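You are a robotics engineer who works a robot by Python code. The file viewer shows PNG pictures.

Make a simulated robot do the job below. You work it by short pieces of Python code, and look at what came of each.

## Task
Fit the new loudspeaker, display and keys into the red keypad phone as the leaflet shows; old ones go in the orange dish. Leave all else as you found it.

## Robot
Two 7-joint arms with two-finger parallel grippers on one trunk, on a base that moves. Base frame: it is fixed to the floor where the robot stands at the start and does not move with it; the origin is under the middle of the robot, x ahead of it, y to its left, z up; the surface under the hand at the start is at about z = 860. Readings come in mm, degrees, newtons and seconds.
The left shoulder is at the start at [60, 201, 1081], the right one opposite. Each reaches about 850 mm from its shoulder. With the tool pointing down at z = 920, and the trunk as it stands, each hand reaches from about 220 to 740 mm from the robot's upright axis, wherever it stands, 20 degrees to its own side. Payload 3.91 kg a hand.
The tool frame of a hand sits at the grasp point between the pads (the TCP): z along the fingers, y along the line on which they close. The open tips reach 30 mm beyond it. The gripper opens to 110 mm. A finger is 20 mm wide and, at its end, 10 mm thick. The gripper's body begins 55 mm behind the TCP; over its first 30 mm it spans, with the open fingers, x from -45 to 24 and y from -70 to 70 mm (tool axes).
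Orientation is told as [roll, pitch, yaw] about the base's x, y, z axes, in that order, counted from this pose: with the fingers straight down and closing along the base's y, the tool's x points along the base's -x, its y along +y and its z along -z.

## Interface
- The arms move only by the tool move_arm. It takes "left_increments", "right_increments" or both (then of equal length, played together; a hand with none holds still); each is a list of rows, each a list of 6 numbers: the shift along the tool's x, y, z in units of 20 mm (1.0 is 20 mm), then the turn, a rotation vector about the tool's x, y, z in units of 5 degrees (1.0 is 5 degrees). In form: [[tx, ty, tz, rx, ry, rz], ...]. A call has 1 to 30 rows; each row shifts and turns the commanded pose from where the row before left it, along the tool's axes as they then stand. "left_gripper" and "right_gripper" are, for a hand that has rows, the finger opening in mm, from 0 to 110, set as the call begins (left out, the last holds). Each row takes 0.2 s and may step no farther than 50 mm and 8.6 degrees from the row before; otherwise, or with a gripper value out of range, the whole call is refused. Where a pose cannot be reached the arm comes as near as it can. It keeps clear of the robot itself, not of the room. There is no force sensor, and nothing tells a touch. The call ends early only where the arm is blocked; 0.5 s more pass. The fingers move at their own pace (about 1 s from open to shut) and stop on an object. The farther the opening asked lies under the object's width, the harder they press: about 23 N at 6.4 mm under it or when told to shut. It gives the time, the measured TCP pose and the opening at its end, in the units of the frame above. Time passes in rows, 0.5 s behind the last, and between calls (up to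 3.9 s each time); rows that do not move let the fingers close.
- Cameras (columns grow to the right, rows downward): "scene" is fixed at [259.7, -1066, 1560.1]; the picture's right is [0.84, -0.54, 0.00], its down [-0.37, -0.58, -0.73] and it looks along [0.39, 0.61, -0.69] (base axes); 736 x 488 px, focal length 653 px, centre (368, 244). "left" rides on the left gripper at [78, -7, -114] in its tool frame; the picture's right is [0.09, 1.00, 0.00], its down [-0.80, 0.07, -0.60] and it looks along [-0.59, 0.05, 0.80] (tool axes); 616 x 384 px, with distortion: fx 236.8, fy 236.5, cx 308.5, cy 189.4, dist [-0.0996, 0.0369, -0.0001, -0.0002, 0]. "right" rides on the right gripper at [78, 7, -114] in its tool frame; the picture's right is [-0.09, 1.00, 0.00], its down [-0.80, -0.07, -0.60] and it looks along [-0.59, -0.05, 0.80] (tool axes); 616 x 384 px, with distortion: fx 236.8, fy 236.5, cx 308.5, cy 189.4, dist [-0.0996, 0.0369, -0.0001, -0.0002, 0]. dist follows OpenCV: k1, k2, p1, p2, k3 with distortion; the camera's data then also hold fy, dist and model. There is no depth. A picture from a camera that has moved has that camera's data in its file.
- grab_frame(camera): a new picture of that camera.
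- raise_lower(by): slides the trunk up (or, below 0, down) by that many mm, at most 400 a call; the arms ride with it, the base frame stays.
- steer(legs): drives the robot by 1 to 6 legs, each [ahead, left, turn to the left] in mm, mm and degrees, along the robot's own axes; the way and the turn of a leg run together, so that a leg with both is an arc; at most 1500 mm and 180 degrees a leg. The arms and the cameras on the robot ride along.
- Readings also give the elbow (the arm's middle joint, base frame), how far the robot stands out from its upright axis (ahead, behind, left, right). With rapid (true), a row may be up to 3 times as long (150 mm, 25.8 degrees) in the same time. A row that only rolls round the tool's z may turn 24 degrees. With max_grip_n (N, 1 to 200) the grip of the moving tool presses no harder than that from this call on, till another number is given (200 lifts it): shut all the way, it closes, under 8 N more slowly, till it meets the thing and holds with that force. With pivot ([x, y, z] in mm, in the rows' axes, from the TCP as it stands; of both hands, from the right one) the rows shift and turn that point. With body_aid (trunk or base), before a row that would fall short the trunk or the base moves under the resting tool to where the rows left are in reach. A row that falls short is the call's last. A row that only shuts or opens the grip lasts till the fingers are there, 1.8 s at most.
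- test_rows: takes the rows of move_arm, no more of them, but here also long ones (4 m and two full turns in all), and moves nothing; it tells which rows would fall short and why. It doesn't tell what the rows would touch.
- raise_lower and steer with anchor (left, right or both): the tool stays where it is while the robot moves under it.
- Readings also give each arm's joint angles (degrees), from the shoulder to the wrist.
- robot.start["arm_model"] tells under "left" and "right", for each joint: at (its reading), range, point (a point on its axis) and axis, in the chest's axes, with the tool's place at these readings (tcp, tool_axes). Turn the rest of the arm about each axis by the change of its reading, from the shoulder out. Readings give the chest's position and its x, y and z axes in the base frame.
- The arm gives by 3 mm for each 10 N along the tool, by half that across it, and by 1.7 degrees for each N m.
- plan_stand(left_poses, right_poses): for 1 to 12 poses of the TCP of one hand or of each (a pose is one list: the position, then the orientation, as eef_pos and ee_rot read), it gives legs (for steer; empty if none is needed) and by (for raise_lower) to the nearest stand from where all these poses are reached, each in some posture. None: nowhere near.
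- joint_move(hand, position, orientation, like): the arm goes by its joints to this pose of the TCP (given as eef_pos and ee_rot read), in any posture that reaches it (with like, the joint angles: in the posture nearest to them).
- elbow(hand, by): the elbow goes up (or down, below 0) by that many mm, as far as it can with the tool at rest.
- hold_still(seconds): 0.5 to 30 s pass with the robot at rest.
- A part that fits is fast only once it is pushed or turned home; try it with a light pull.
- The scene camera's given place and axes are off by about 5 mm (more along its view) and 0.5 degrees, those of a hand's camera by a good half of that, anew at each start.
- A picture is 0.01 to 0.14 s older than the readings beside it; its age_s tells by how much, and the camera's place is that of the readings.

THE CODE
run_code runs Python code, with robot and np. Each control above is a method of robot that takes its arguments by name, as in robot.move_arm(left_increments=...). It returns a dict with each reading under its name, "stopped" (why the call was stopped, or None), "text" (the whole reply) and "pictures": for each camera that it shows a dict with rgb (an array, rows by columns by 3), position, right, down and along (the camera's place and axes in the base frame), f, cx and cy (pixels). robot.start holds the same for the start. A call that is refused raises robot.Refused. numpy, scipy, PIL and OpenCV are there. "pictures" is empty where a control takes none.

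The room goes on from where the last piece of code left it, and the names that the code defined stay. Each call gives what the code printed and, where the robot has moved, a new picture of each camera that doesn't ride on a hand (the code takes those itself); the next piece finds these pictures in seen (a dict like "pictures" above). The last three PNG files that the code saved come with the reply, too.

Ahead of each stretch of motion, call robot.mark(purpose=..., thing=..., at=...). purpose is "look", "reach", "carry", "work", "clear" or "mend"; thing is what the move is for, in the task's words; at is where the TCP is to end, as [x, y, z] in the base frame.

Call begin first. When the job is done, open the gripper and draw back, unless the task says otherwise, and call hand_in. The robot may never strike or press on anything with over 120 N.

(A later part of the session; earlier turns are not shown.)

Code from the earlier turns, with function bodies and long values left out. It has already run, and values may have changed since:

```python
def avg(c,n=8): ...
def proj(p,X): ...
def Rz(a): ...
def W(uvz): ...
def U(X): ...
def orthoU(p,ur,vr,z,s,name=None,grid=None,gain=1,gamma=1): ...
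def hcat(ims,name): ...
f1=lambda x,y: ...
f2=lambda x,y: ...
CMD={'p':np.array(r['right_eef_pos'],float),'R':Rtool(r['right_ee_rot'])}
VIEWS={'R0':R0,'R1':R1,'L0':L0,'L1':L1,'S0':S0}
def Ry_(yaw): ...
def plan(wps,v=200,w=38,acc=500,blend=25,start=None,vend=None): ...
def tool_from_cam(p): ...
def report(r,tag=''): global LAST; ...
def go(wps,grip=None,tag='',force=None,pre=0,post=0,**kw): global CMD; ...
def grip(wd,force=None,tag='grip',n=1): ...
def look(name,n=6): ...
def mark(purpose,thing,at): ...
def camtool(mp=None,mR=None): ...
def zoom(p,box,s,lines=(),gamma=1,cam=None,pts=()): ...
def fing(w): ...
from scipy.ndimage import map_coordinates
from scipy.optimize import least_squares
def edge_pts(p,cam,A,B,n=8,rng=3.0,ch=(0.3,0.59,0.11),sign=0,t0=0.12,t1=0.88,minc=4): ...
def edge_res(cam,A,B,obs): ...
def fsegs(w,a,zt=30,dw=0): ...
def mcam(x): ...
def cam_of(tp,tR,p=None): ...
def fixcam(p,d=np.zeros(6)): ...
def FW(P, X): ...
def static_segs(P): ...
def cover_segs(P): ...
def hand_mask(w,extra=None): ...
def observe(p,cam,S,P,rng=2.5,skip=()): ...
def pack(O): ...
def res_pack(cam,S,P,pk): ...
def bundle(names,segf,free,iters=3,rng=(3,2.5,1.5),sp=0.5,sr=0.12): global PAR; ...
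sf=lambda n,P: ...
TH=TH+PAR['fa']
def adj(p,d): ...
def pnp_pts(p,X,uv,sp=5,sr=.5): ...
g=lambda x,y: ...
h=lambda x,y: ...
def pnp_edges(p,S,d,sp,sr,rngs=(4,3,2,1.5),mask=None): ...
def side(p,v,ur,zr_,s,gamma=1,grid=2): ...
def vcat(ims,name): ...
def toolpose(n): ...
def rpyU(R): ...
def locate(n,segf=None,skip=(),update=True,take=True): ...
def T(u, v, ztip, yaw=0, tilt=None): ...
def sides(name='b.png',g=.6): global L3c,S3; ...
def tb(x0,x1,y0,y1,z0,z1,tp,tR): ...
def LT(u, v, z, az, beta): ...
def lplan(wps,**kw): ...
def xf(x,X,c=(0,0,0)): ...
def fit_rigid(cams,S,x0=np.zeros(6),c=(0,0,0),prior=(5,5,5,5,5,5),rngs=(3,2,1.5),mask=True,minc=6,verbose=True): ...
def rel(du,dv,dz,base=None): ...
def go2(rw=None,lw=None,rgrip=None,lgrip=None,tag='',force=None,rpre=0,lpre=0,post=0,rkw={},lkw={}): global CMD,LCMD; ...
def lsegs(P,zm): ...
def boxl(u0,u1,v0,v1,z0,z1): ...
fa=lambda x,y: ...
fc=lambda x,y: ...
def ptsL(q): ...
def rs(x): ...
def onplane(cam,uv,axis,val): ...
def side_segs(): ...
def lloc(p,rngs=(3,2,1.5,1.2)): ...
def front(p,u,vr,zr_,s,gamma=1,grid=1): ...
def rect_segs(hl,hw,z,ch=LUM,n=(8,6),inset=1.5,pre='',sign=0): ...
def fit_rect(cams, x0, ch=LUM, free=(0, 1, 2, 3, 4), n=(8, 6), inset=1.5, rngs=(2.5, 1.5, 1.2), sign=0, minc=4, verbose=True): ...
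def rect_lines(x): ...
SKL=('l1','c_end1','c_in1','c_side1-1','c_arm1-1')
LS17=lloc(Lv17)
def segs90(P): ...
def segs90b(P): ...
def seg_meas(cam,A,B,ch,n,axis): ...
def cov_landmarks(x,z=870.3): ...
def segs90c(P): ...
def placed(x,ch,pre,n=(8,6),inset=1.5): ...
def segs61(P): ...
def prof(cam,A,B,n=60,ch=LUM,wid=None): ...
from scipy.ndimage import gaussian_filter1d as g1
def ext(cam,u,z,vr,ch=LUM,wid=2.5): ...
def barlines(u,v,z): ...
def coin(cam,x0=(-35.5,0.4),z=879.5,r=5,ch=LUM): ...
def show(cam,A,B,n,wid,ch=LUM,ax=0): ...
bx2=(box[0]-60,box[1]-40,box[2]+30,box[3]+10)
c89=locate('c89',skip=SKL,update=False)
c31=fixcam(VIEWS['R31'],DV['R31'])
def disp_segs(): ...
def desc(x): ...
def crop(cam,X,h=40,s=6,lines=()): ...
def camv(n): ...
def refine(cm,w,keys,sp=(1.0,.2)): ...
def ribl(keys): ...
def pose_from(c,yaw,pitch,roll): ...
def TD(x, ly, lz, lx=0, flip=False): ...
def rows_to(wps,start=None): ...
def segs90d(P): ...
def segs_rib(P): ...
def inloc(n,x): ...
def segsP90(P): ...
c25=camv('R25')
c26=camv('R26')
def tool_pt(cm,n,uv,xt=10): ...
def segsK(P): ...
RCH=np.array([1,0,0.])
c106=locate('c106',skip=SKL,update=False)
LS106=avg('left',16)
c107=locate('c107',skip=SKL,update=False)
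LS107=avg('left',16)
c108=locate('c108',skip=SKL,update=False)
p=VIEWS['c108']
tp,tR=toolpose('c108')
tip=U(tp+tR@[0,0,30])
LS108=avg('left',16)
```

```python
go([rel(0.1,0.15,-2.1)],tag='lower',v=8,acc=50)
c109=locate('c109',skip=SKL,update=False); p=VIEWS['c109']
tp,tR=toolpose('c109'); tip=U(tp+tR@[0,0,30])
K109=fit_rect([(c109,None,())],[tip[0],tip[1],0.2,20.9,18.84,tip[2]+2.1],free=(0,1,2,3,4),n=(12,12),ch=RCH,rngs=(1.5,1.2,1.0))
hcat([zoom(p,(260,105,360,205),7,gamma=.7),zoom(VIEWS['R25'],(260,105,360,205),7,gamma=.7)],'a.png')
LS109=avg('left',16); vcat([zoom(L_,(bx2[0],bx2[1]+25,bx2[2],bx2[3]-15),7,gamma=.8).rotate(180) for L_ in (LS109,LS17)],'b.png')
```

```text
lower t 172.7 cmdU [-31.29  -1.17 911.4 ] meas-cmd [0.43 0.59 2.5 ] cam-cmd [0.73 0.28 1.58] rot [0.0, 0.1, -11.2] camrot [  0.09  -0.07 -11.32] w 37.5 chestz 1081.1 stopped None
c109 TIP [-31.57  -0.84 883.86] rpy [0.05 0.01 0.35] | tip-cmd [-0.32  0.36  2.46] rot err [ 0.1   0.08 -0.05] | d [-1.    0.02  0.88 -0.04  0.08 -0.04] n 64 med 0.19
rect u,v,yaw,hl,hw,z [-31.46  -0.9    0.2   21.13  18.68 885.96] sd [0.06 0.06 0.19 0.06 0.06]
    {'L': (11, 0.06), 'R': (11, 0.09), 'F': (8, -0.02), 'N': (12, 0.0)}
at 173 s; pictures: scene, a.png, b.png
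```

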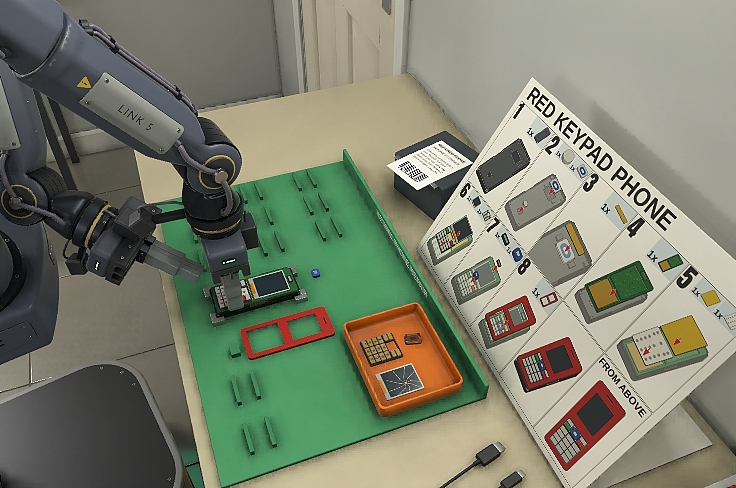

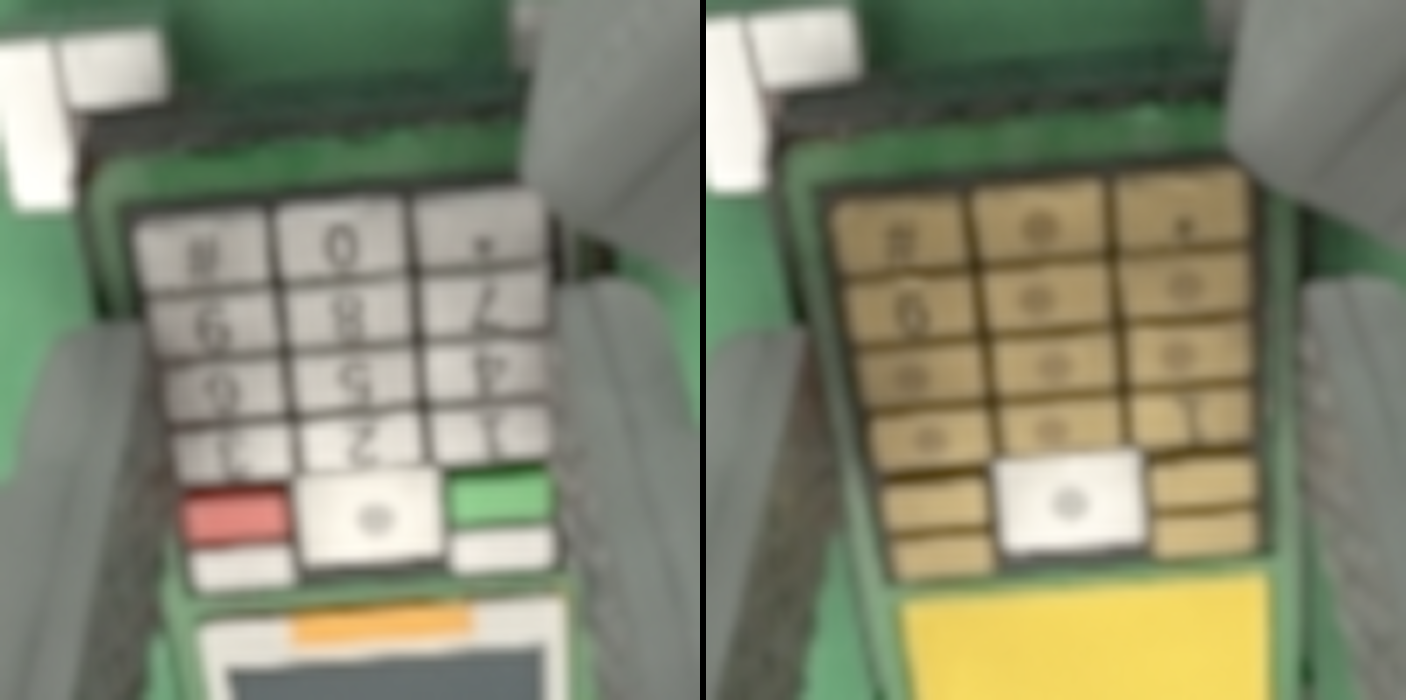

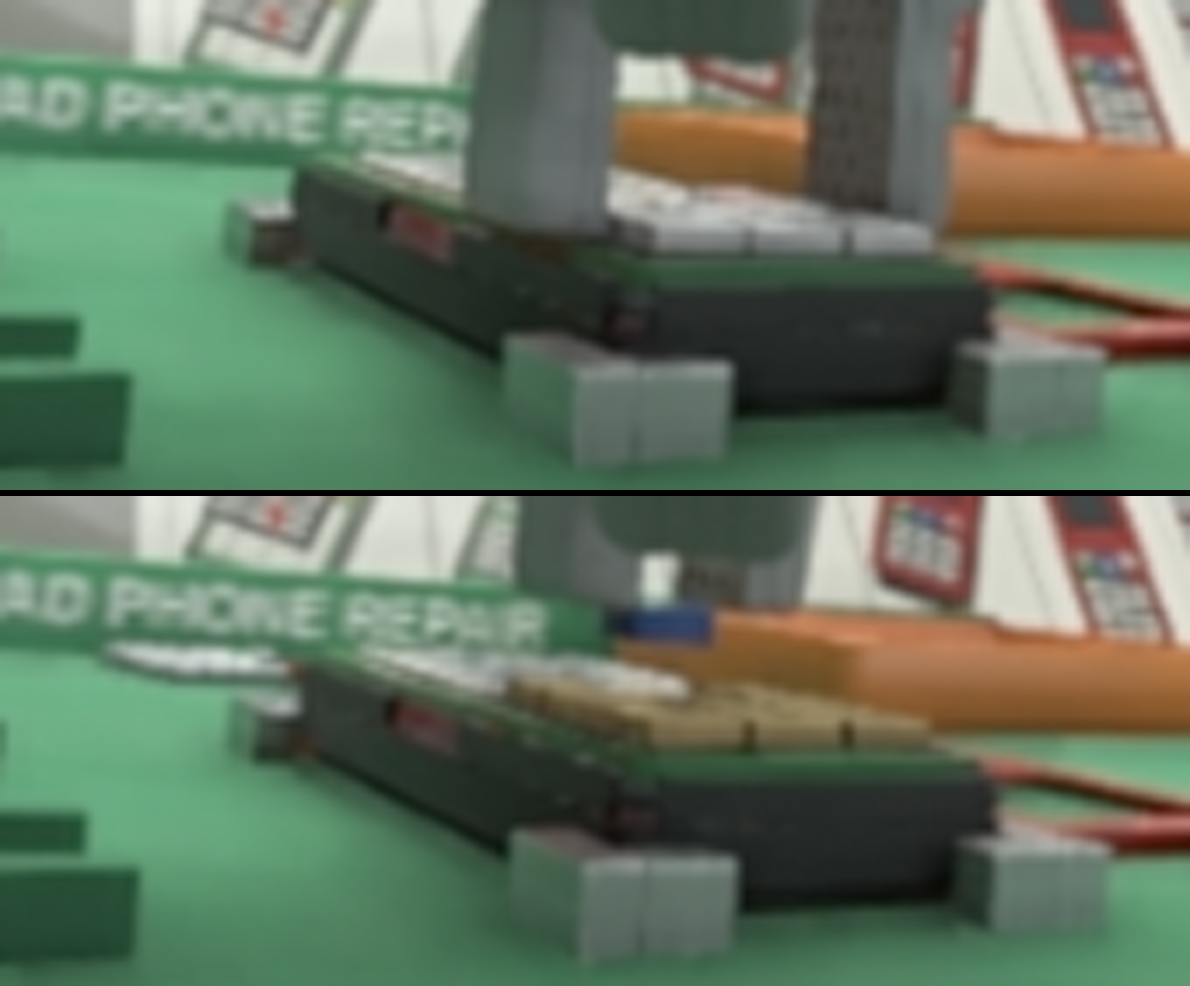

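```python
mark('clear','new keys',rel(0,0,20)[0])
grip(45,tag='release')
c110=locate('c110',skip=SKL,update=False); p=VIEWS['c110']
K110=fit_rect([(c110,None,())],[-31.4,-0.8,0.2,20.9,18.84,886.15],free=(0,1,2,3,4),n=(12,12),ch=RCH,rngs=(1.5,1.2,1.0))
hcat([zoom(p,(260,105,360,205),7,gamma=.7),zoom(VIEWS['R25'],(260,105,360,205),7,gamma=.7)],'a.png')
LS110=avg('left',16); vcat([zoom(L_,(bx2[0],bx2[1]+25,bx2[2],bx2[3]-15),7,gamma=.8).rotate(180) for L_ in (LS110,LS17)],'b.png')
```

```text
release t 173.8 cmdU [-31.29  -1.17 911.4 ] meas-cmd [-1.34 -0.7   0.9 ] cam-cmd [-0.24  0.51 -0.33] rot [0.0, 0.2, -11.3] camrot [  0.12   0.16 -11.49] w 46.6 chestz 1081.0 stopped None
c110 TIP [-31.78  -0.75 882.02] rpy [0.09 0.14 0.29] | tip-cmd [-0.53  0.45  0.62] rot err [ 0.13  0.21 -0.11] | d [-0.18 -0.14  0.94 -0.03 -0.02  0.06] n 64 med 0.19
rect u,v,yaw,hl,hw,z [-30.97  -0.47  -0.04  21.23  18.19 886.15] sd [0.06 0.09 0.19 0.06 0.1 ]
    {'L': (12, -0.0), 'R': (1, 0.0), 'F': (12, -0.02), 'N': (12, -0.05)}
at 174 s; pictures: scene, a.png, b.png
```

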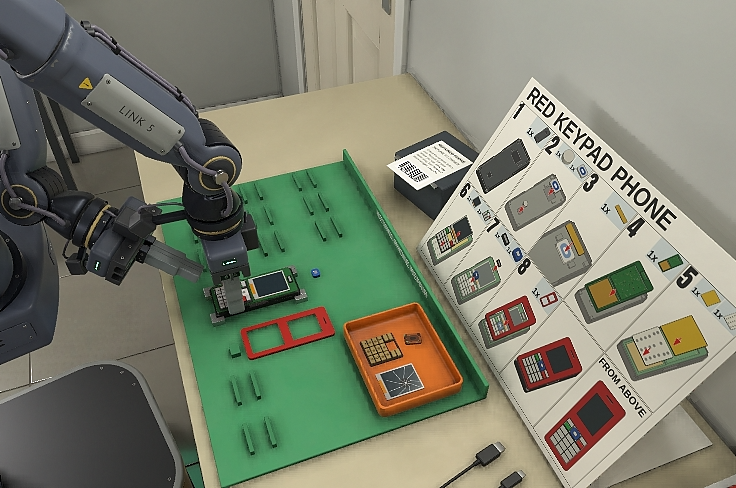

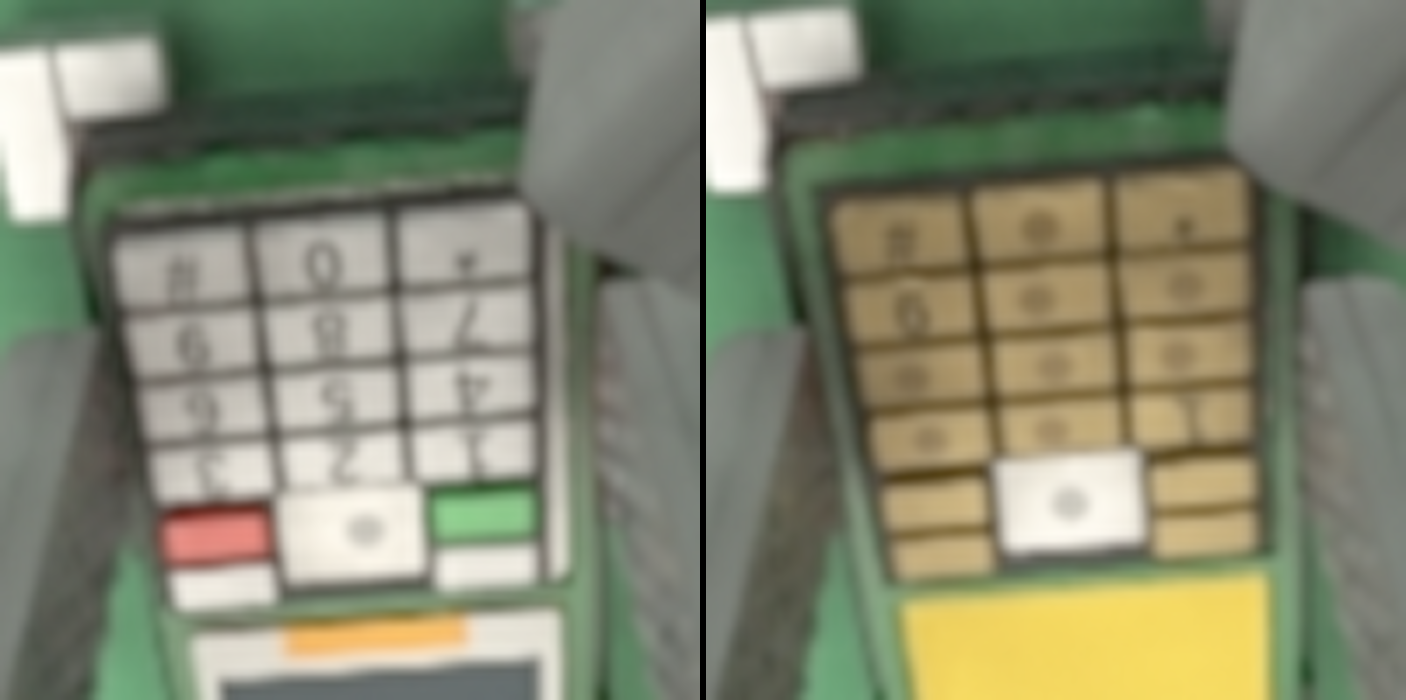

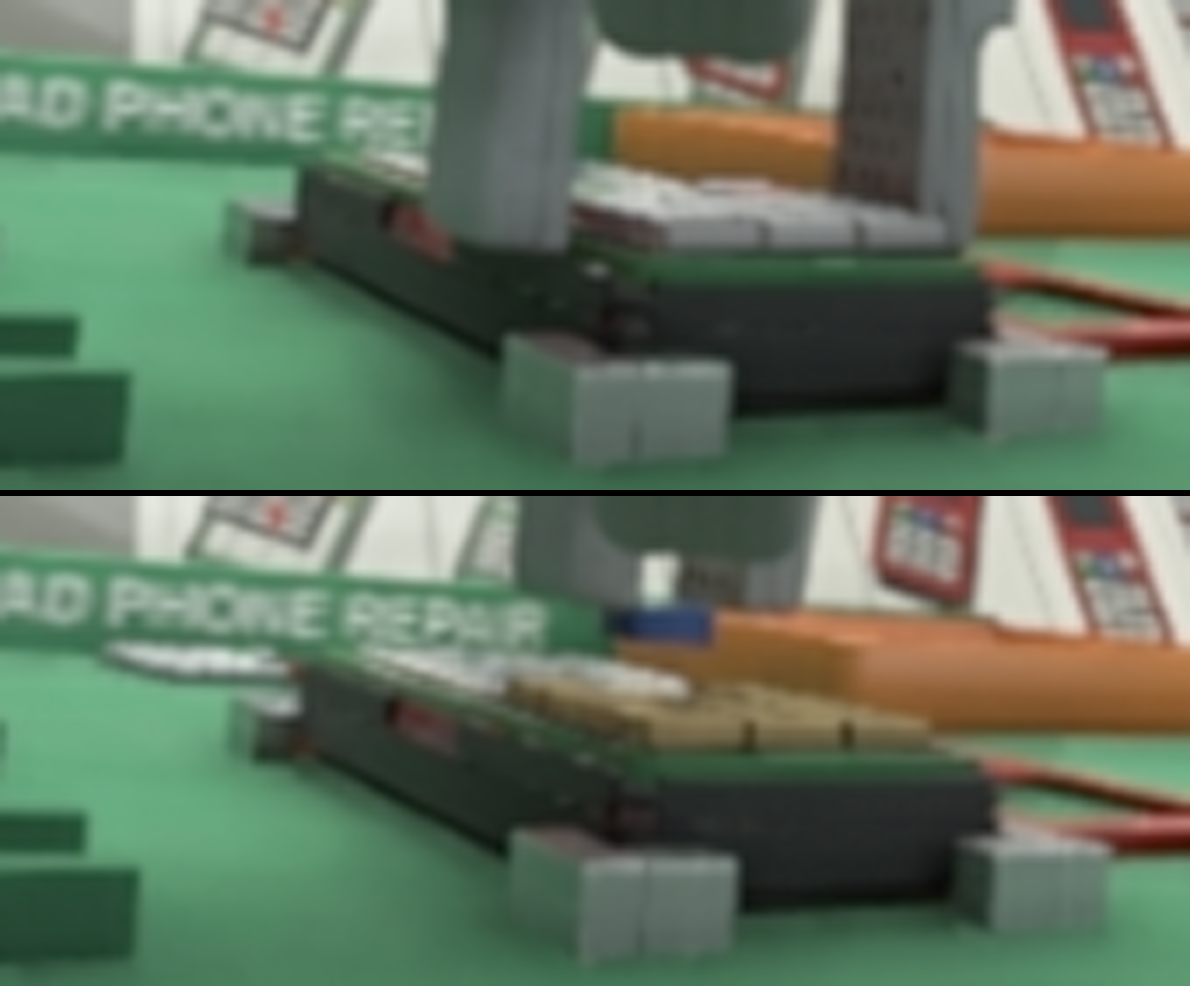

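```python
def dot(cam,x0,z=882.0,r=1.9):
    im=np.array(orthoU(cam,(x0[0]-3.2,x0[0]+3.2),(x0[1]-3.2,x0[1]+3.2),z,10)).astype(float).mean(2)
    bg=np.percentile(im,80); w_=np.clip(bg-im-0.25*(bg-im.min()),0,None)
    ii,jj=np.indices(im.shape); w_*=((ii-31.5)**2+(jj-31.5)**2<30**2)
    return np.array([x0[0]+3.2-((w_*ii).sum()/w_.sum()+.5)/10, x0[1]+3.2-((w_*jj).sum()/w_.sum()+.5)/10])
def dot2(cam,x0,z=882.0):
    x=np.array(x0,float)
    for i in range(3): x=dot(cam,x,z)
    return x.round(2)
def gaps(cam,x0,z):
    # centres of the dark gaps between the caps: two column gaps (v) and three row gaps (u)
    vs=[];us=[]
    for dv in (-6.4,6.4):
        for du in (-14,-3):
            P_,y=prof(cam,(x0[0]+du,x0[1]+dv-2.2,z),(x0[0]+du,x0[1]+dv+2.2,z),89,wid=(2.5,0,0),ch=RCH); y=g1(y,6); vs.append(P_[np.argmin(y),1])
    for du in (-12.6,-5.6,1.4):
        for dv in (-13,13):
            P_,y=prof(cam,(x0[0]+du-2,x0[1]+dv,z),(x0[0]+du+2,x0[1]+dv,z),81,wid=(0,4,0),ch=RCH); y=g1(y,6); us.append(P_[np.argmin(y),0])
    return np.round(us,2),np.round(vs,2)
for nme,cm,x0,z in (('R25',c25,(-31.1,-0.7),886.15),('R26',c26,(-31,-1.1),886.15),('c106',c106,(-30.8,0.3),886.6),('c108',c108,(-31.7,-.8),886.6),('c109',c109,(-31.7,-0.9),886.15),('c110',c110,(-31.2,-2.3),886.5)):
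    us,vs=gaps(cm,x0,z); d_=dot2(cm,(-14.8,-0.5))
    print(nme,'rows',us,'cols',vs,'mean',us.mean().round(2),vs.mean().round(2),'dot',d_,'keys-dot',(us.mean()-d_[0]).round(2),(vs.mean()-d_[1]).round(2))
print('c89 dot',dot2(c89,(-14.8,0)),'R31 dot',dot2(c31,(-14.8,-1)))
orthoU(c110,(-62,10),(-32,32),882.5,12,grid=4,gamma=.7).save('a.png')
```

```text
R25 rows [-44.75 -44.7  -37.45 -37.5  -30.4  -30.2 ] cols [-7.1  -7.1   5.7   5.85] mean -37.5 -0.66 dot [-15.04  -0.68] keys-dot -22.46 0.02
R26 rows [-44.45 -44.55 -37.15 -37.3  -30.15 -30.  ] cols [-7.75 -7.8   5.25  5.2 ] mean -37.27 -1.28 dot [-14.83  -1.21] keys-dot -22.44 -0.07
c106 rows [-44.2  -44.3  -37.05 -37.2  -29.75 -29.85] cols [-6.15 -6.2   6.75  6.7 ] mean -37.06 0.27 dot [-14.75  -0.08] keys-dot -22.31 0.35
c108 rows [-45.1  -45.25 -37.95 -38.1  -30.7  -30.75] cols [-7.25 -7.3   5.65  5.6 ] mean -37.98 -0.83 dot [-15.06  -0.05] keys-dot -22.92 -0.78
c109 rows [-45.   -45.15 -37.9  -38.   -30.6  -30.75] cols [-7.3 -7.4  5.6  5.5] mean -37.9 -0.9 dot [-15.07  -0.16] keys-dot -22.83 -0.74
c110 rows [-44.75 -44.8  -37.35 -37.7  -30.25 -30.4 ] cols [-9.05 -9.15  3.8   3.8 ] mean -37.54 -2.65 dot [-15.22  -1.17] keys-dot -22.32 -1.48
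c89 dot [-14.96   0.07] R31 dot [-14.77  -1.22]
at 174 s; pictures: a.png
```

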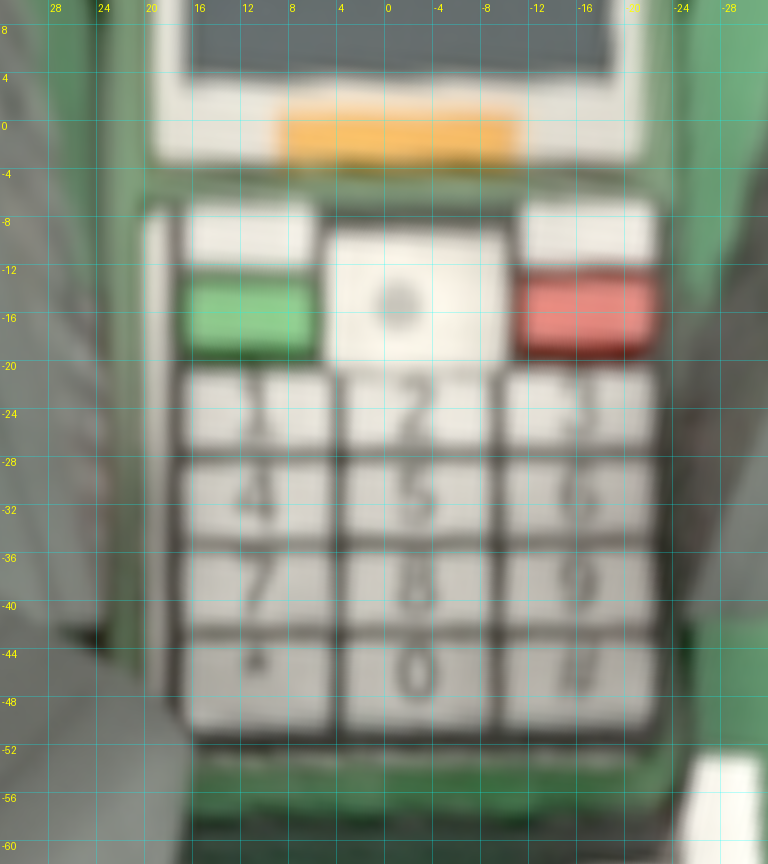

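```python
mark('mend','new keys',rel(0,0,3.2)[0])
grip(52,tag='open')
go([rel(0,0,3.1)],tag='rise',v=12,acc=80)
c111=locate('c111',skip=SKL,update=False); p=VIEWS['c111']
def keyrep(cm,x0=(-31.2,-2.3),z=886.5):
    us,vs=gaps(cm,x0,z); d_=dot2(cm,(-15,-1.0))
    print('rows',us,'cols',vs,'mean',us.mean().round(2),vs.mean().round(2),'dot',d_,'off',(us.mean()-d_[0]+22.45).round(2),(vs.mean()-d_[1]).round(2))
keyrep(c111)
orthoU(c111,(-62,30),(-32,32),882.5,10,grid=4,gamma=.7).save('a.png')
LS111=avg('left',16); vcat([zoom(L_,(bx2[0],bx2[1]+25,bx2[2],bx2[3]-15),7,gamma=.8).rotate(180) for L_ in (LS111,LS17)],'b.png')
```

```text
open t 174.4 cmdU [-31.29  -1.17 911.4 ] meas-cmd [-1.67 -1.08  1.  ] cam-cmd [-0.14 -0.64  0.42] rot [0.0, -0.3, -11.2] camrot [  0.07  -0.24 -11.48] w 51.9 chestz 1081.0 stopped None
rise t 175.3 cmdU [-31.29  -1.17 914.5 ] meas-cmd [-0.66 -0.05  1.1 ] cam-cmd [-0.36  1.08  1.35] rot [0.0, -0.3, -11.2] camrot [  0.08  -0.34 -11.36] w 51.9 chestz 1081.0 stopped None
c111 TIP [-32.17  -0.5  885.53] rpy [-0.04 -0.3   0.31] | tip-cmd [-0.92  0.7   1.03] rot err [ 0.01 -0.24 -0.09] | d [-0.69 -0.38 -0.32 -0.12  0.03 -0.04] n 64 med 0.18
rows [-44.8  -45.05 -37.7  -37.85 -30.4  -30.65] cols [-9.1  -9.15  3.85  3.7 ] mean -37.74 -2.68 dot [-15.39  -1.19] off 0.1 -1.48
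at 175 s; pictures: scene, a.png, b.png
```

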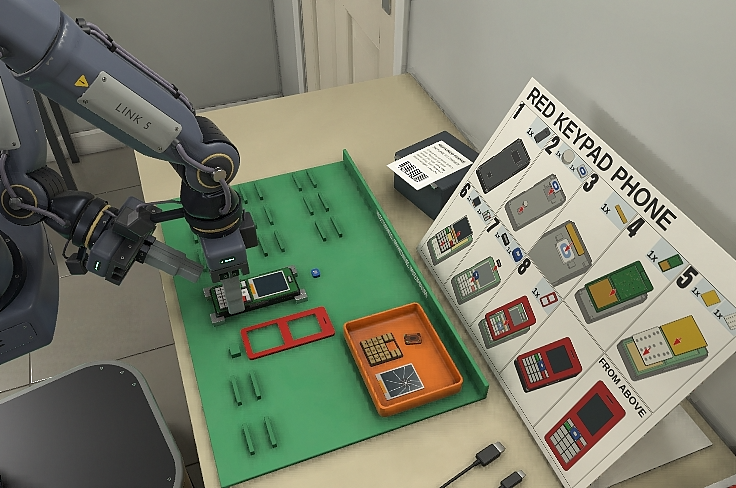

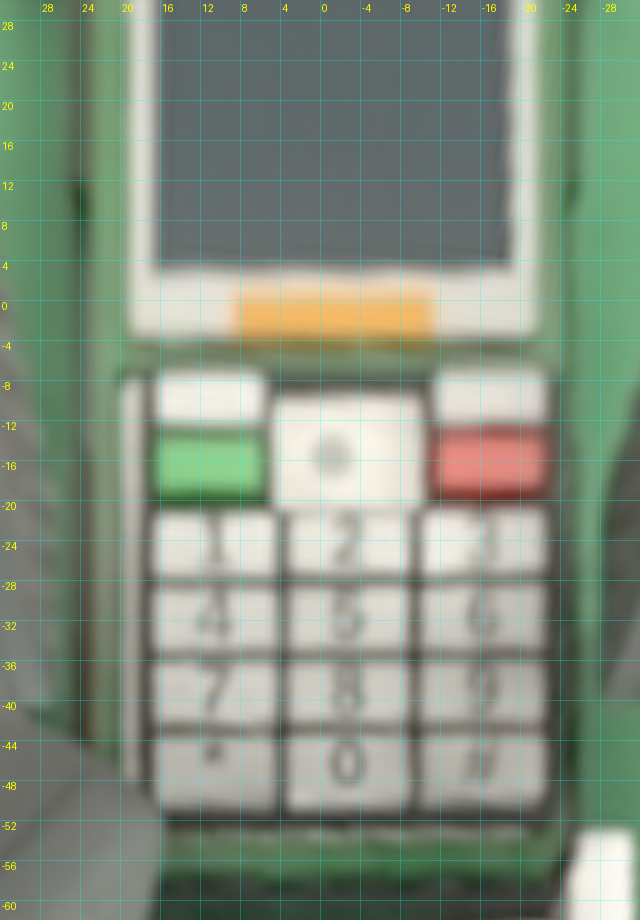

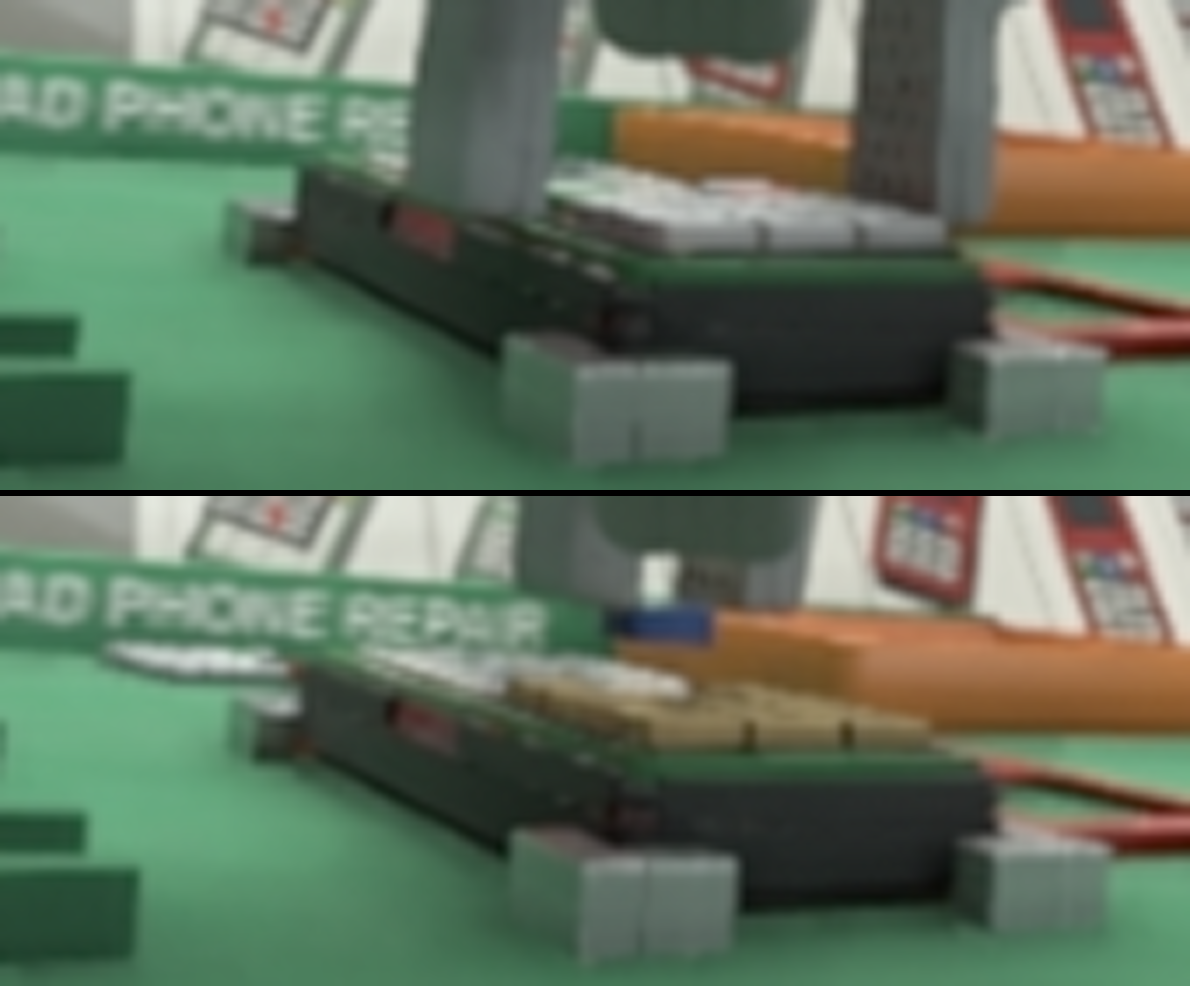

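```python
grip(39.7,force=5,tag='slide')
c112=locate('c112',skip=SKL,update=False); p=VIEWS['c112']
keyrep(c112,(-31.4,-1.3),886.2)
hcat([orthoU(c112,(-62,10),(-32,32),882.5,10,grid=None,gamma=.7),orthoU(c25,(-62,10),(-32,32),882.5,10,grid=None,gamma=.7)],'a.png')
LS112=avg('left',16); vcat([zoom(L_,(bx2[0],bx2[1]+25,bx2[2],bx2[3]-15),7,gamma=.8).rotate(180) for L_ in (LS112,LS17)],'b.png')
```

```text
slide t 176.9 cmdU [-31.29  -1.17 914.5 ] meas-cmd [-0.27  0.03  1.3 ] cam-cmd [-0.45 -0.02  0.9 ] rot [0.1, 0.1, -11.4] camrot [  0.18   0.06 -11.3 ] w 40.0 chestz 1081.0 stopped None
c112 TIP [-31.76  -0.32 886.14] rpy [0.17 0.01 0.36] | tip-cmd [-0.51  0.88  1.64] rot err [ 0.22  0.08 -0.04] | d [-0.02  0.79  0.74 -0.01 -0.06 -0.05] n 64 med 0.14
rows [-44.8  -45.45 -37.7  -38.2  -30.5  -30.9 ] cols [-8.05 -7.9   5.    5.  ] mean -37.93 -1.49 dot [-15.49  -1.31] off 0.01 -0.18
at 177 s; pictures: scene, a.png, b.png
```

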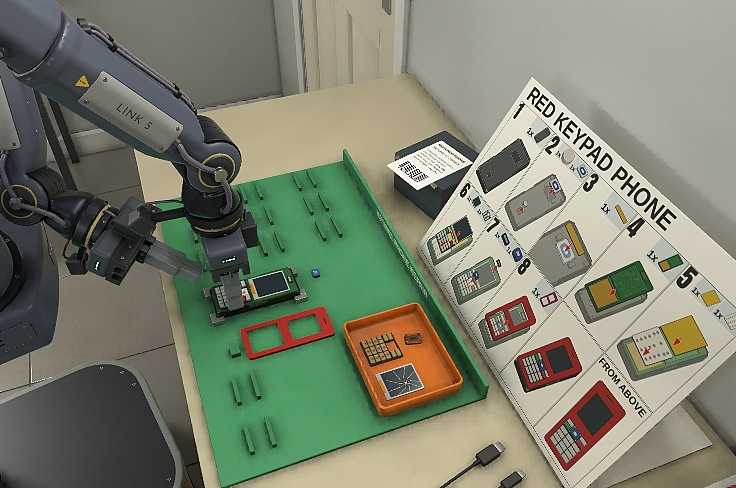

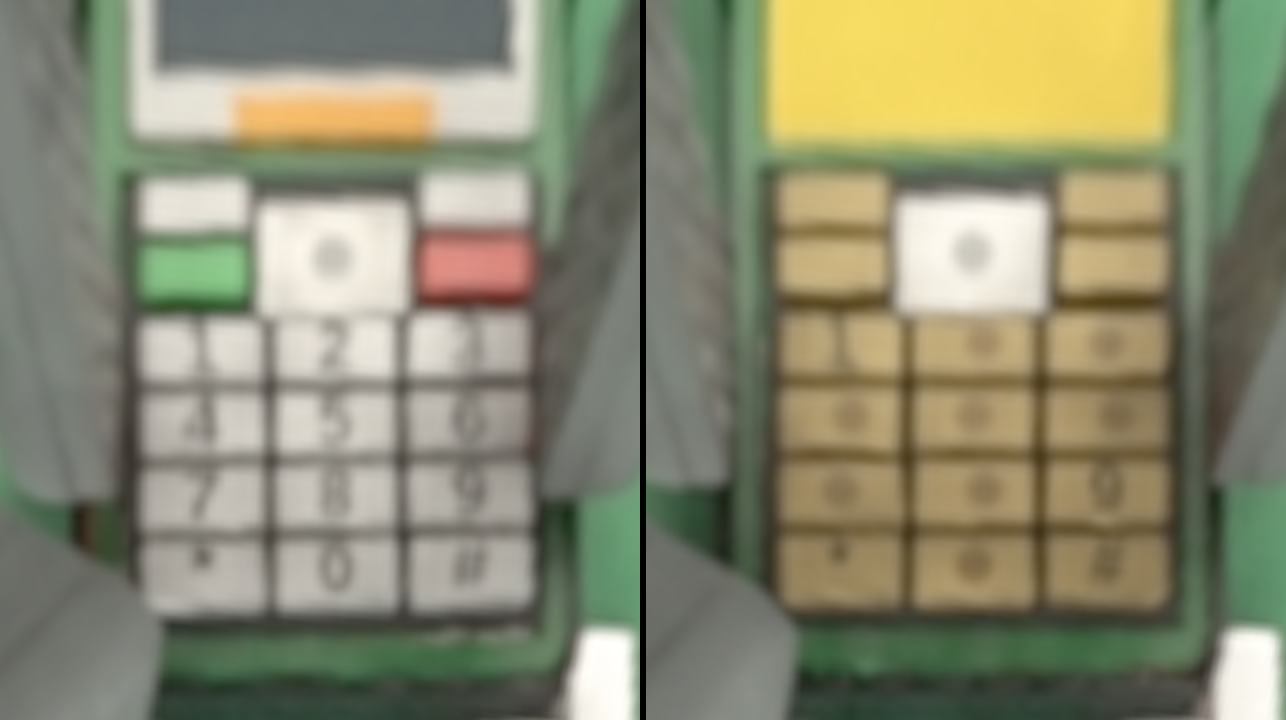

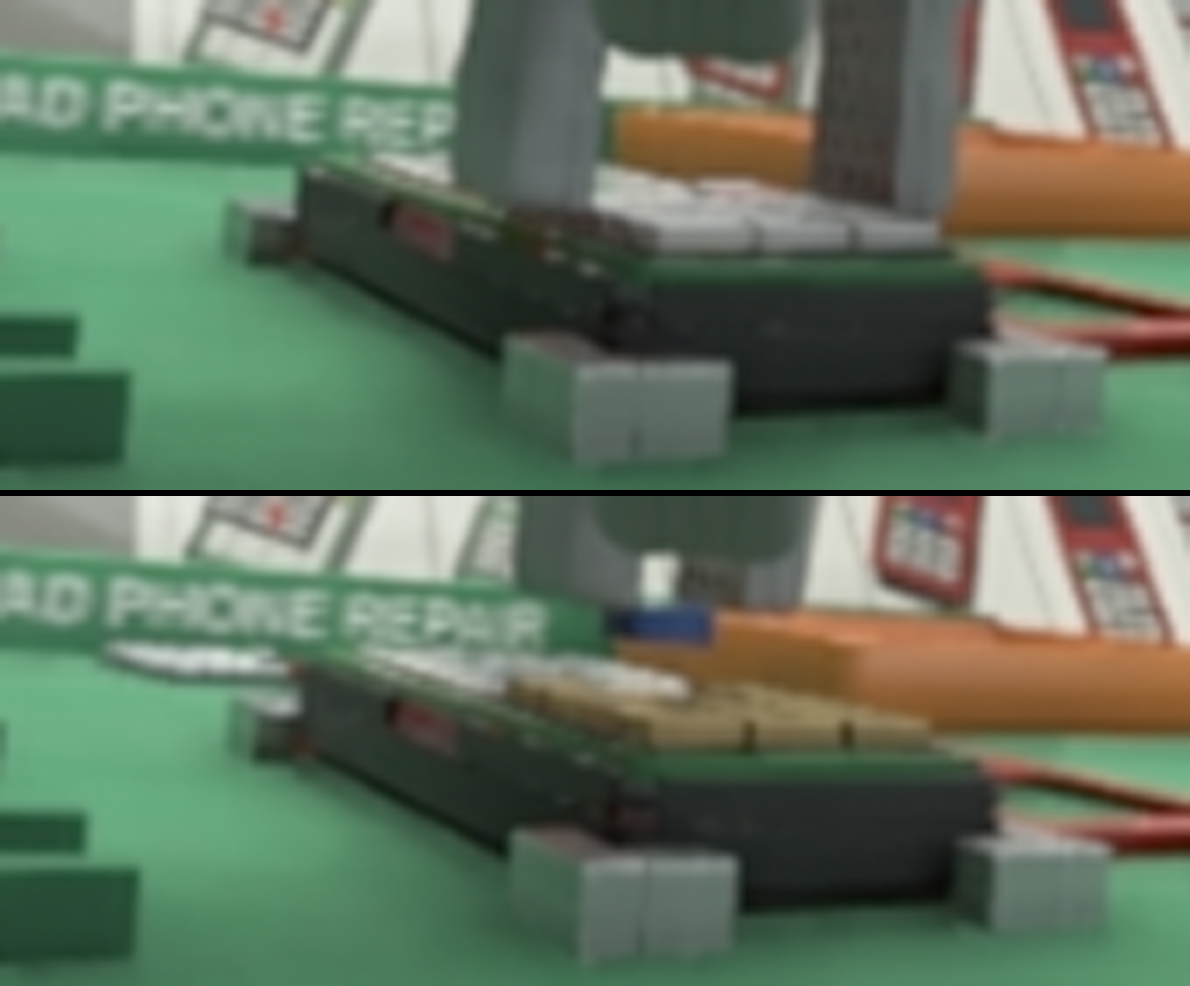

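```python
def lfix(Lp,ref=None):
    # start from a good earlier solution so that the fit does not jump an edge
    g=dict(lc_good); g['rgb']=Lp['rgb']
    d=pnp_edges(g,side_segs(),np.zeros(6),1.0,.25,rngs=(2,1.5,1.2)); return adj(g,d)
lc_good=lloc(LS112)
def edges(cm,u,v,zr=(879.5,889)):
    P_,y=prof(cm,(u,v,zr[0]),(u,v,zr[1]),191,wid=(0,4,0),ch=RCH); z=P_[:,2]; g=np.gradient(g1(y,4),z)
    _,yg=prof(cm,(u,v,zr[0]),(u,v,zr[1]),191,wid=(0,4,0),ch=(-1,1,0)); gg=np.gradient(g1(yg,4),z)
    m=(z>882)&(z<885.5); kb=np.argmax(np.where(m,g,-1e9)); m2=(z<881.8); ks=np.argmax(np.where(m2,gg,-1e9))
    return round(z[kb],2),round(z[ks],2)
ims=[]
for nme,Lp in (('old',LS17),('106',LS106),('108',LS108),('109',LS109),('111',LS111),('112',LS112)):
    cm=lfix(Lp); print(nme,[edges(cm,-51.5,v) for v in (12.5,-1,-13.5)])
    ims.append(front(cm,-51.5,(-26,26),(879,889),20,gamma=.8,grid=1))
vcat([ims[0],ims[3],ims[4],ims[5]],'a.png')
```

```text
[-0.74 -1.1  -1.09  0.21 -0.23  0.13] 88 0.14
[-0.07  0.92 -0.08 -0.   -0.03 -0.01] 86 0.13
old [(np.float64(883.45), np.float64(879.9)), (np.float64(885.3), np.float64(879.9)), (np.float64(885.4), np.float64(879.9))]
[-0.11  0.1   0.09 -0.   -0.02  0.01] 89 0.15
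106 [(np.float64(883.75), np.float64(879.9)), (np.float64(883.75), np.float64(879.95)), (np.float64(883.65), np.float64(879.9))]
[-0.01 -0.11 -0.1   0.01 -0.02  0.01] 87 0.14
108 [(np.float64(883.75), np.float64(879.9)), (np.float64(883.65), np.float64(879.9)), (np.float64(883.6), np.float64(879.9))]
[-0.11  0.1   0.09 -0.   -0.02  0.01] 91 0.14
109 [(np.float64(883.4), np.float64(879.9)), (np.float64(883.5), np.float64(879.9)), (np.float64(883.25), np.float64(879.9))]
[-0.05 -0.02 -0.05  0.01 -0.02  0.01] 87 0.15
111 [(np.float64(883.4), np.float64(879.9)), (np.float64(883.6), np.float64(879.85)), (np.float64(883.7), np.float64(879.85))]
[-0.03 -0.03 -0.05 -0.   -0.01  0.01] 88 0.14
112 [(np.float64(883.35), np.float64(879.9)), (np.float64(883.5), np.float64(879.85)), (np.float64(883.65), np.float64(879.85))]
at 177 s; pictures: a.png
```

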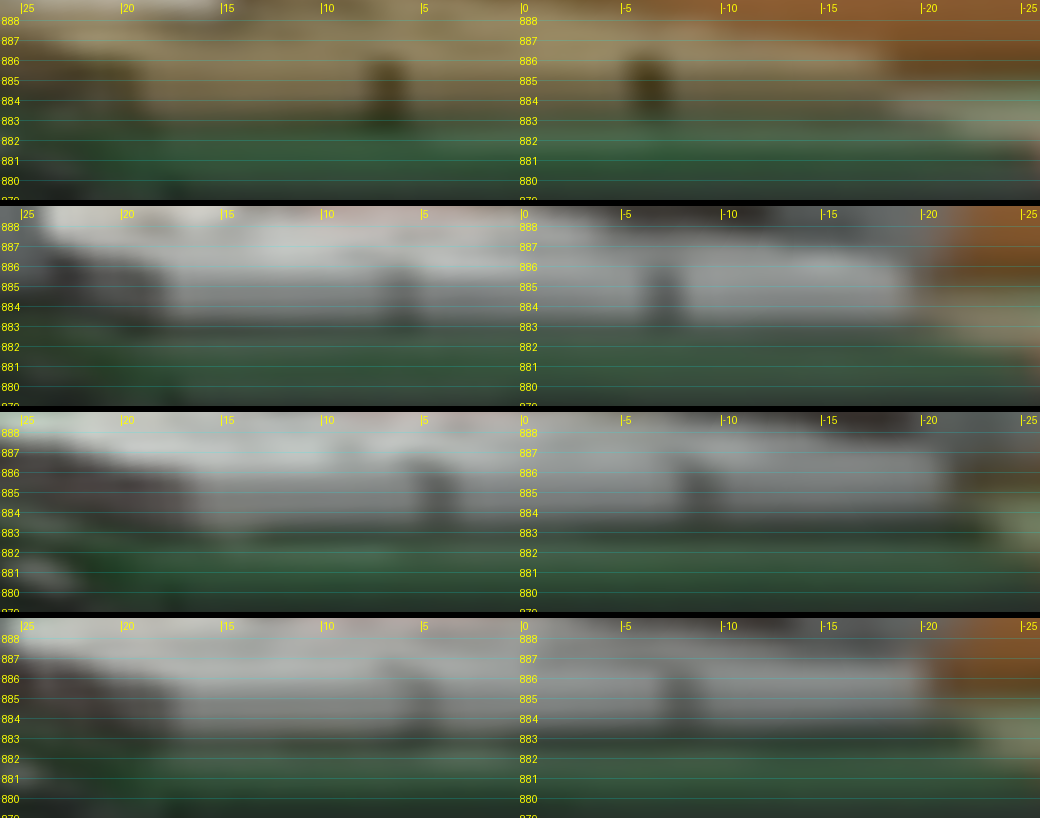

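```python
def sample(cam,X):
    uv=(proj(cam,W(X))-.5); g=cam['rgb'].astype(float).mean(2)
    return map_coordinates(g,[uv[:,1],uv[:,0]],order=3,mode='nearest')
def match(camA,zA,camB,zB,ur,vr,c,x0=(0,0,0),step=.4):
    us,vs=np.meshgrid(np.arange(ur[0],ur[1],step),np.arange(vr[0],vr[1],step),indexing='ij'); X=np.c_[us.ravel(),vs.ravel()]
    from scipy.ndimage import gaussian_filter as gf
    def hp(a):
        a=np.log(np.clip(a,10,None)).reshape(us.shape); a=gf(a,.8)-gf(a,5); return (a/a.std())[3:-3,3:-3].ravel()
    A=hp(sample(camA,np.c_[X,np.full(len(X),zA)]))
    def f(x):
        a=np.radians(x[2]);R=np.array([[np.cos(a),-np.sin(a)],[np.sin(a),np.cos(a)]]); Y=(X-c)@R.T+c+x[:2]
        return hp(sample(camB,np.c_[Y,np.full(len(X),zB)]))-A
    s_=least_squares(f,np.array(x0,float),diff_step=None,x_scale=1,jac=lambda x:np.stack([(f(x+e*.05)-f(x-e*.05))/.1 for e in np.eye(3)],1),loss='soft_l1',f_scale=.5)
    return s_.x.round(2)
C0=np.array([-31,-0.9])
for nme,cm,z,x0 in (('c106',c106,886.55,(.8,1.1,0)),('c108',c108,886.55,(0,0,0)),('c111',c111,886.35,(0.2,-1.8,0)),('c112',c112,886.35,(0,-0.6,0))):
    k=match(c109,886.15,cm,z,(-49,-20),(-16.5,15),C0,x0)
    d_=match(c109,884.7,cm,884.7,(-4.5,30),(-21,21),np.array([0,0.]),(0,dot2(cm,(-15,-.6))[1]+.16,0))
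    dd=dot2(cm,(-15,-.6))-dot2(c109,(-15,-.6))
    print(nme,'keys',k,'display',d_,'dot',dd.round(2))
for cm in (c109,c112):
    fit_rect([(cm,None,('F',))],[23.2,-0.6,0,20.9,17.77,884.7],free=(0,1,2,4),rngs=(1.5,1.0),n=(16,10))
```

```text
c106 keys [0.89 1.17 0.02] display [ 0.39  0.04 -0.13] dot [0.32 0.08]
c108 keys [-0.03  0.08 -0.02] display [ 0.17 -0.02  0.16] dot [0.01 0.11]
c111 keys [ 0.28 -1.84  0.06] display [-0.27 -0.76 -0.22] dot [-0.32 -1.03]
c112 keys [-0.11 -0.52  0.75] display [-0.42 -0.79 -0.08] dot [-0.42 -1.15]
rect u,v,yaw,hl,hw,z [ 22.33  -0.39   0.27  20.9   17.67 884.7 ] sd [0.09 0.06 0.27 0.05]
    {'L': (11, -0.01), 'R': (11, 0.02), 'N': (10, 0.01)}
rect u,v,yaw,hl,hw,z [ 21.9   -1.18   0.1   20.9   17.69 884.7 ] sd [0.09 0.05 0.24 0.04]
    {'L': (12, -0.01), 'R': (12, -0.02), 'N': (10, -0.01)}
at 177 s; pictures: none, as the robot has not moved
```

```python
go([rel(0,-1.0,-1.3)],tag='centre')
c113=locate('c113',skip=SKL,update=False)
def state(cm,z=886.3,x0=(-0.1,-0.5,0.4)):
    k=match(c109,886.15,cm,z,(-49,-20),(-16.5,15),C0,x0)
    d_=match(c109,884.7,cm,884.7,(-4.5,30),(-21,21),np.array([0,0.]),(-0.4,-0.7,0))
    print('keys',k,'display',d_,'keys rel. seated',(k-[d_[0],d_[1]-31*np.radians(d_[2]),d_[2]]).round(2))
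state(c113)
```

```text
centre t 177.6 cmdU [-31.29  -2.17 913.2 ] meas-cmd [0.32 0.14 2.  ] cam-cmd [-0.07  0.91  0.41] rot [0.1, 0.1, -11.4] camrot [  0.28   0.04 -11.32] w 40.0 chestz 1081.0 stopped None
c113 TIP [-31.74  -1.17 884.85] rpy [0.15 0.02 0.34] | tip-cmd [-0.49  1.03  1.65] rot err [ 0.2   0.09 -0.06] | d [-0.38  0.01  1.24 -0.12 -0.03 -0.05] n 64 med 0.16
keys [-0.02 -0.38  0.66] display [-0.34 -0.77 -0.3 ] keys rel. seated [0.32 0.23 0.96]
at 178 s; pictures: scene
```

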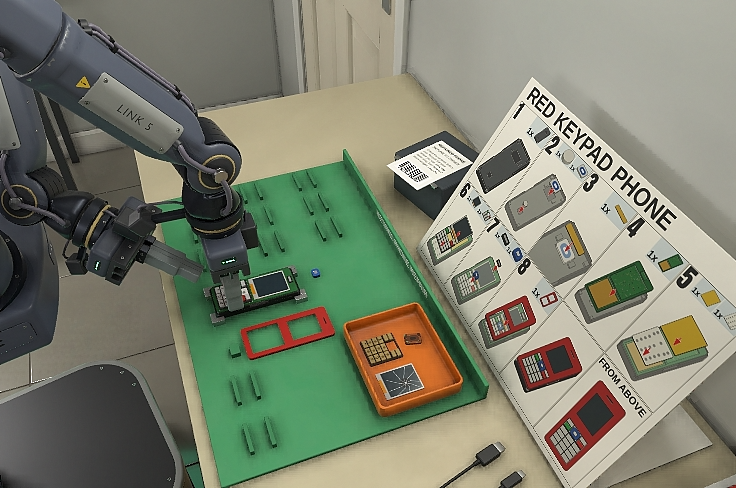

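```python
grip(30,force=5,tag='pinch')
c114=locate('c114',skip=SKL,update=False); state(c114)
LS114=avg('left',16); cm=lfix(LS114); print([tuple(map(float,edges(cm,-51.5,v))) for v in (12.5,-1,-13.5)])
orthoU(c114,(-62,10),(-32,32),882.5,10,grid=None,gamma=.7).save('a.png')
```

```text
pinch t 178.8 cmdU [-31.29  -2.17 913.2 ] meas-cmd [ 0.88 -1.08  2.  ] cam-cmd [-0.53  0.19  0.37] rot [-0.3, 0.0, -11.4] camrot [ -0.19  -0.11 -11.35] w 37.7 chestz 1081.1 stopped None
c114 TIP [-31.4   -2.05 884.97] rpy [-0.19 -0.13  0.3 ] | tip-cmd [-0.15  0.15  1.77] rot err [-0.14 -0.06 -0.1 ] | d [ 0.35  0.03  1.4   0.   -0.03 -0.06] n 64 med 0.17
keys [ 0.17 -1.29  0.64] display [-0.38 -0.8  -0.27] keys rel. seated [ 0.55 -0.64  0.91]
[-0.12 -0.03 -0.04 -0.   -0.04  0.01] 87 0.15
[(883.35, 879.85), (883.5, 879.9), (883.65, 879.9)]
at 179 s; pictures: scene, a.png
```

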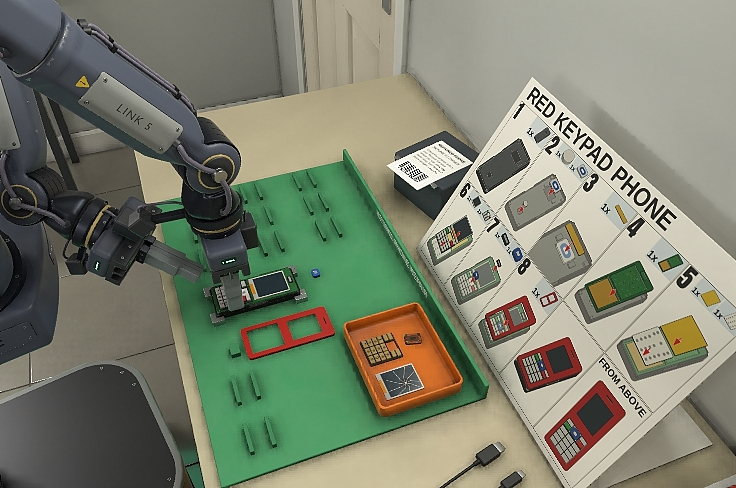

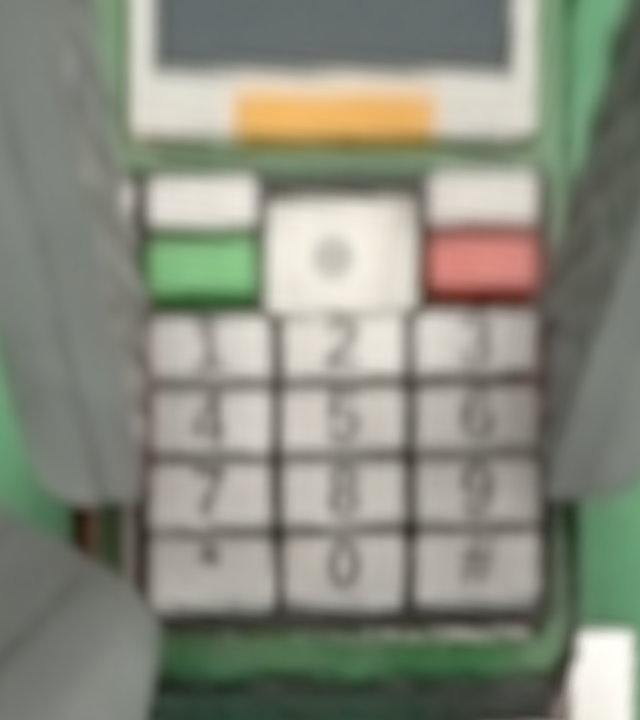

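```python
def relr(du,dv,dz,dyaw):
    R2=Rz(dyaw)@CMD['R']; tipc=CMD['p']+CMD['R']@[0,0,30]+Rz(TH)@np.array([du,dv,dz],float); return (tipc-R2@[0,0,30],R2)
go([relr(-0.75,0.8,0.6,-0.9)],tag='square',v=5,acc=40,w=3)
c115=locate('c115',skip=SKL,update=False); state(c115,x0=(-0.4,-0.5,0))
LS115=avg('left',16); cm=lfix(LS115); print([tuple(map(float,edges(cm,-51.5,v))) for v in (12.5,-1,-13.5)])
orthoU(c115,(-62,10),(-32,32),882.5,10,grid=None,gamma=.7).save('a.png')
```

```text
square t 179.4 cmdU [-32.04  -1.37 913.8 ] meas-cmd [-0.3   0.07  0.1 ] cam-cmd [-0.48  1.38  1.07] rot [-0.2, 0.1, -11.8] camrot [ -0.21   0.04 -11.83] w 37.8 chestz 1081.0 stopped None
c115 TIP [-31.97  -0.87 885.06] rpy [-0.26 -0.01 -0.17] | tip-cmd [0.03 0.53 1.26] rot err [-0.21  0.06  0.33] | d [ 0.53 -0.74  0.19 -0.05 -0.05 -0.05] n 65 med 0.16
keys [-0.33 -0.08  0.14] display [-0.47 -0.75 -0.24] keys rel. seated [0.14 0.54 0.38]
[-0.02 -0.04 -0.19 -0.02 -0.03  0.01] 88 0.13
[(883.4, 879.85), (883.6, 879.9), (883.7, 879.85)]
at 179 s; pictures: scene, a.png
```

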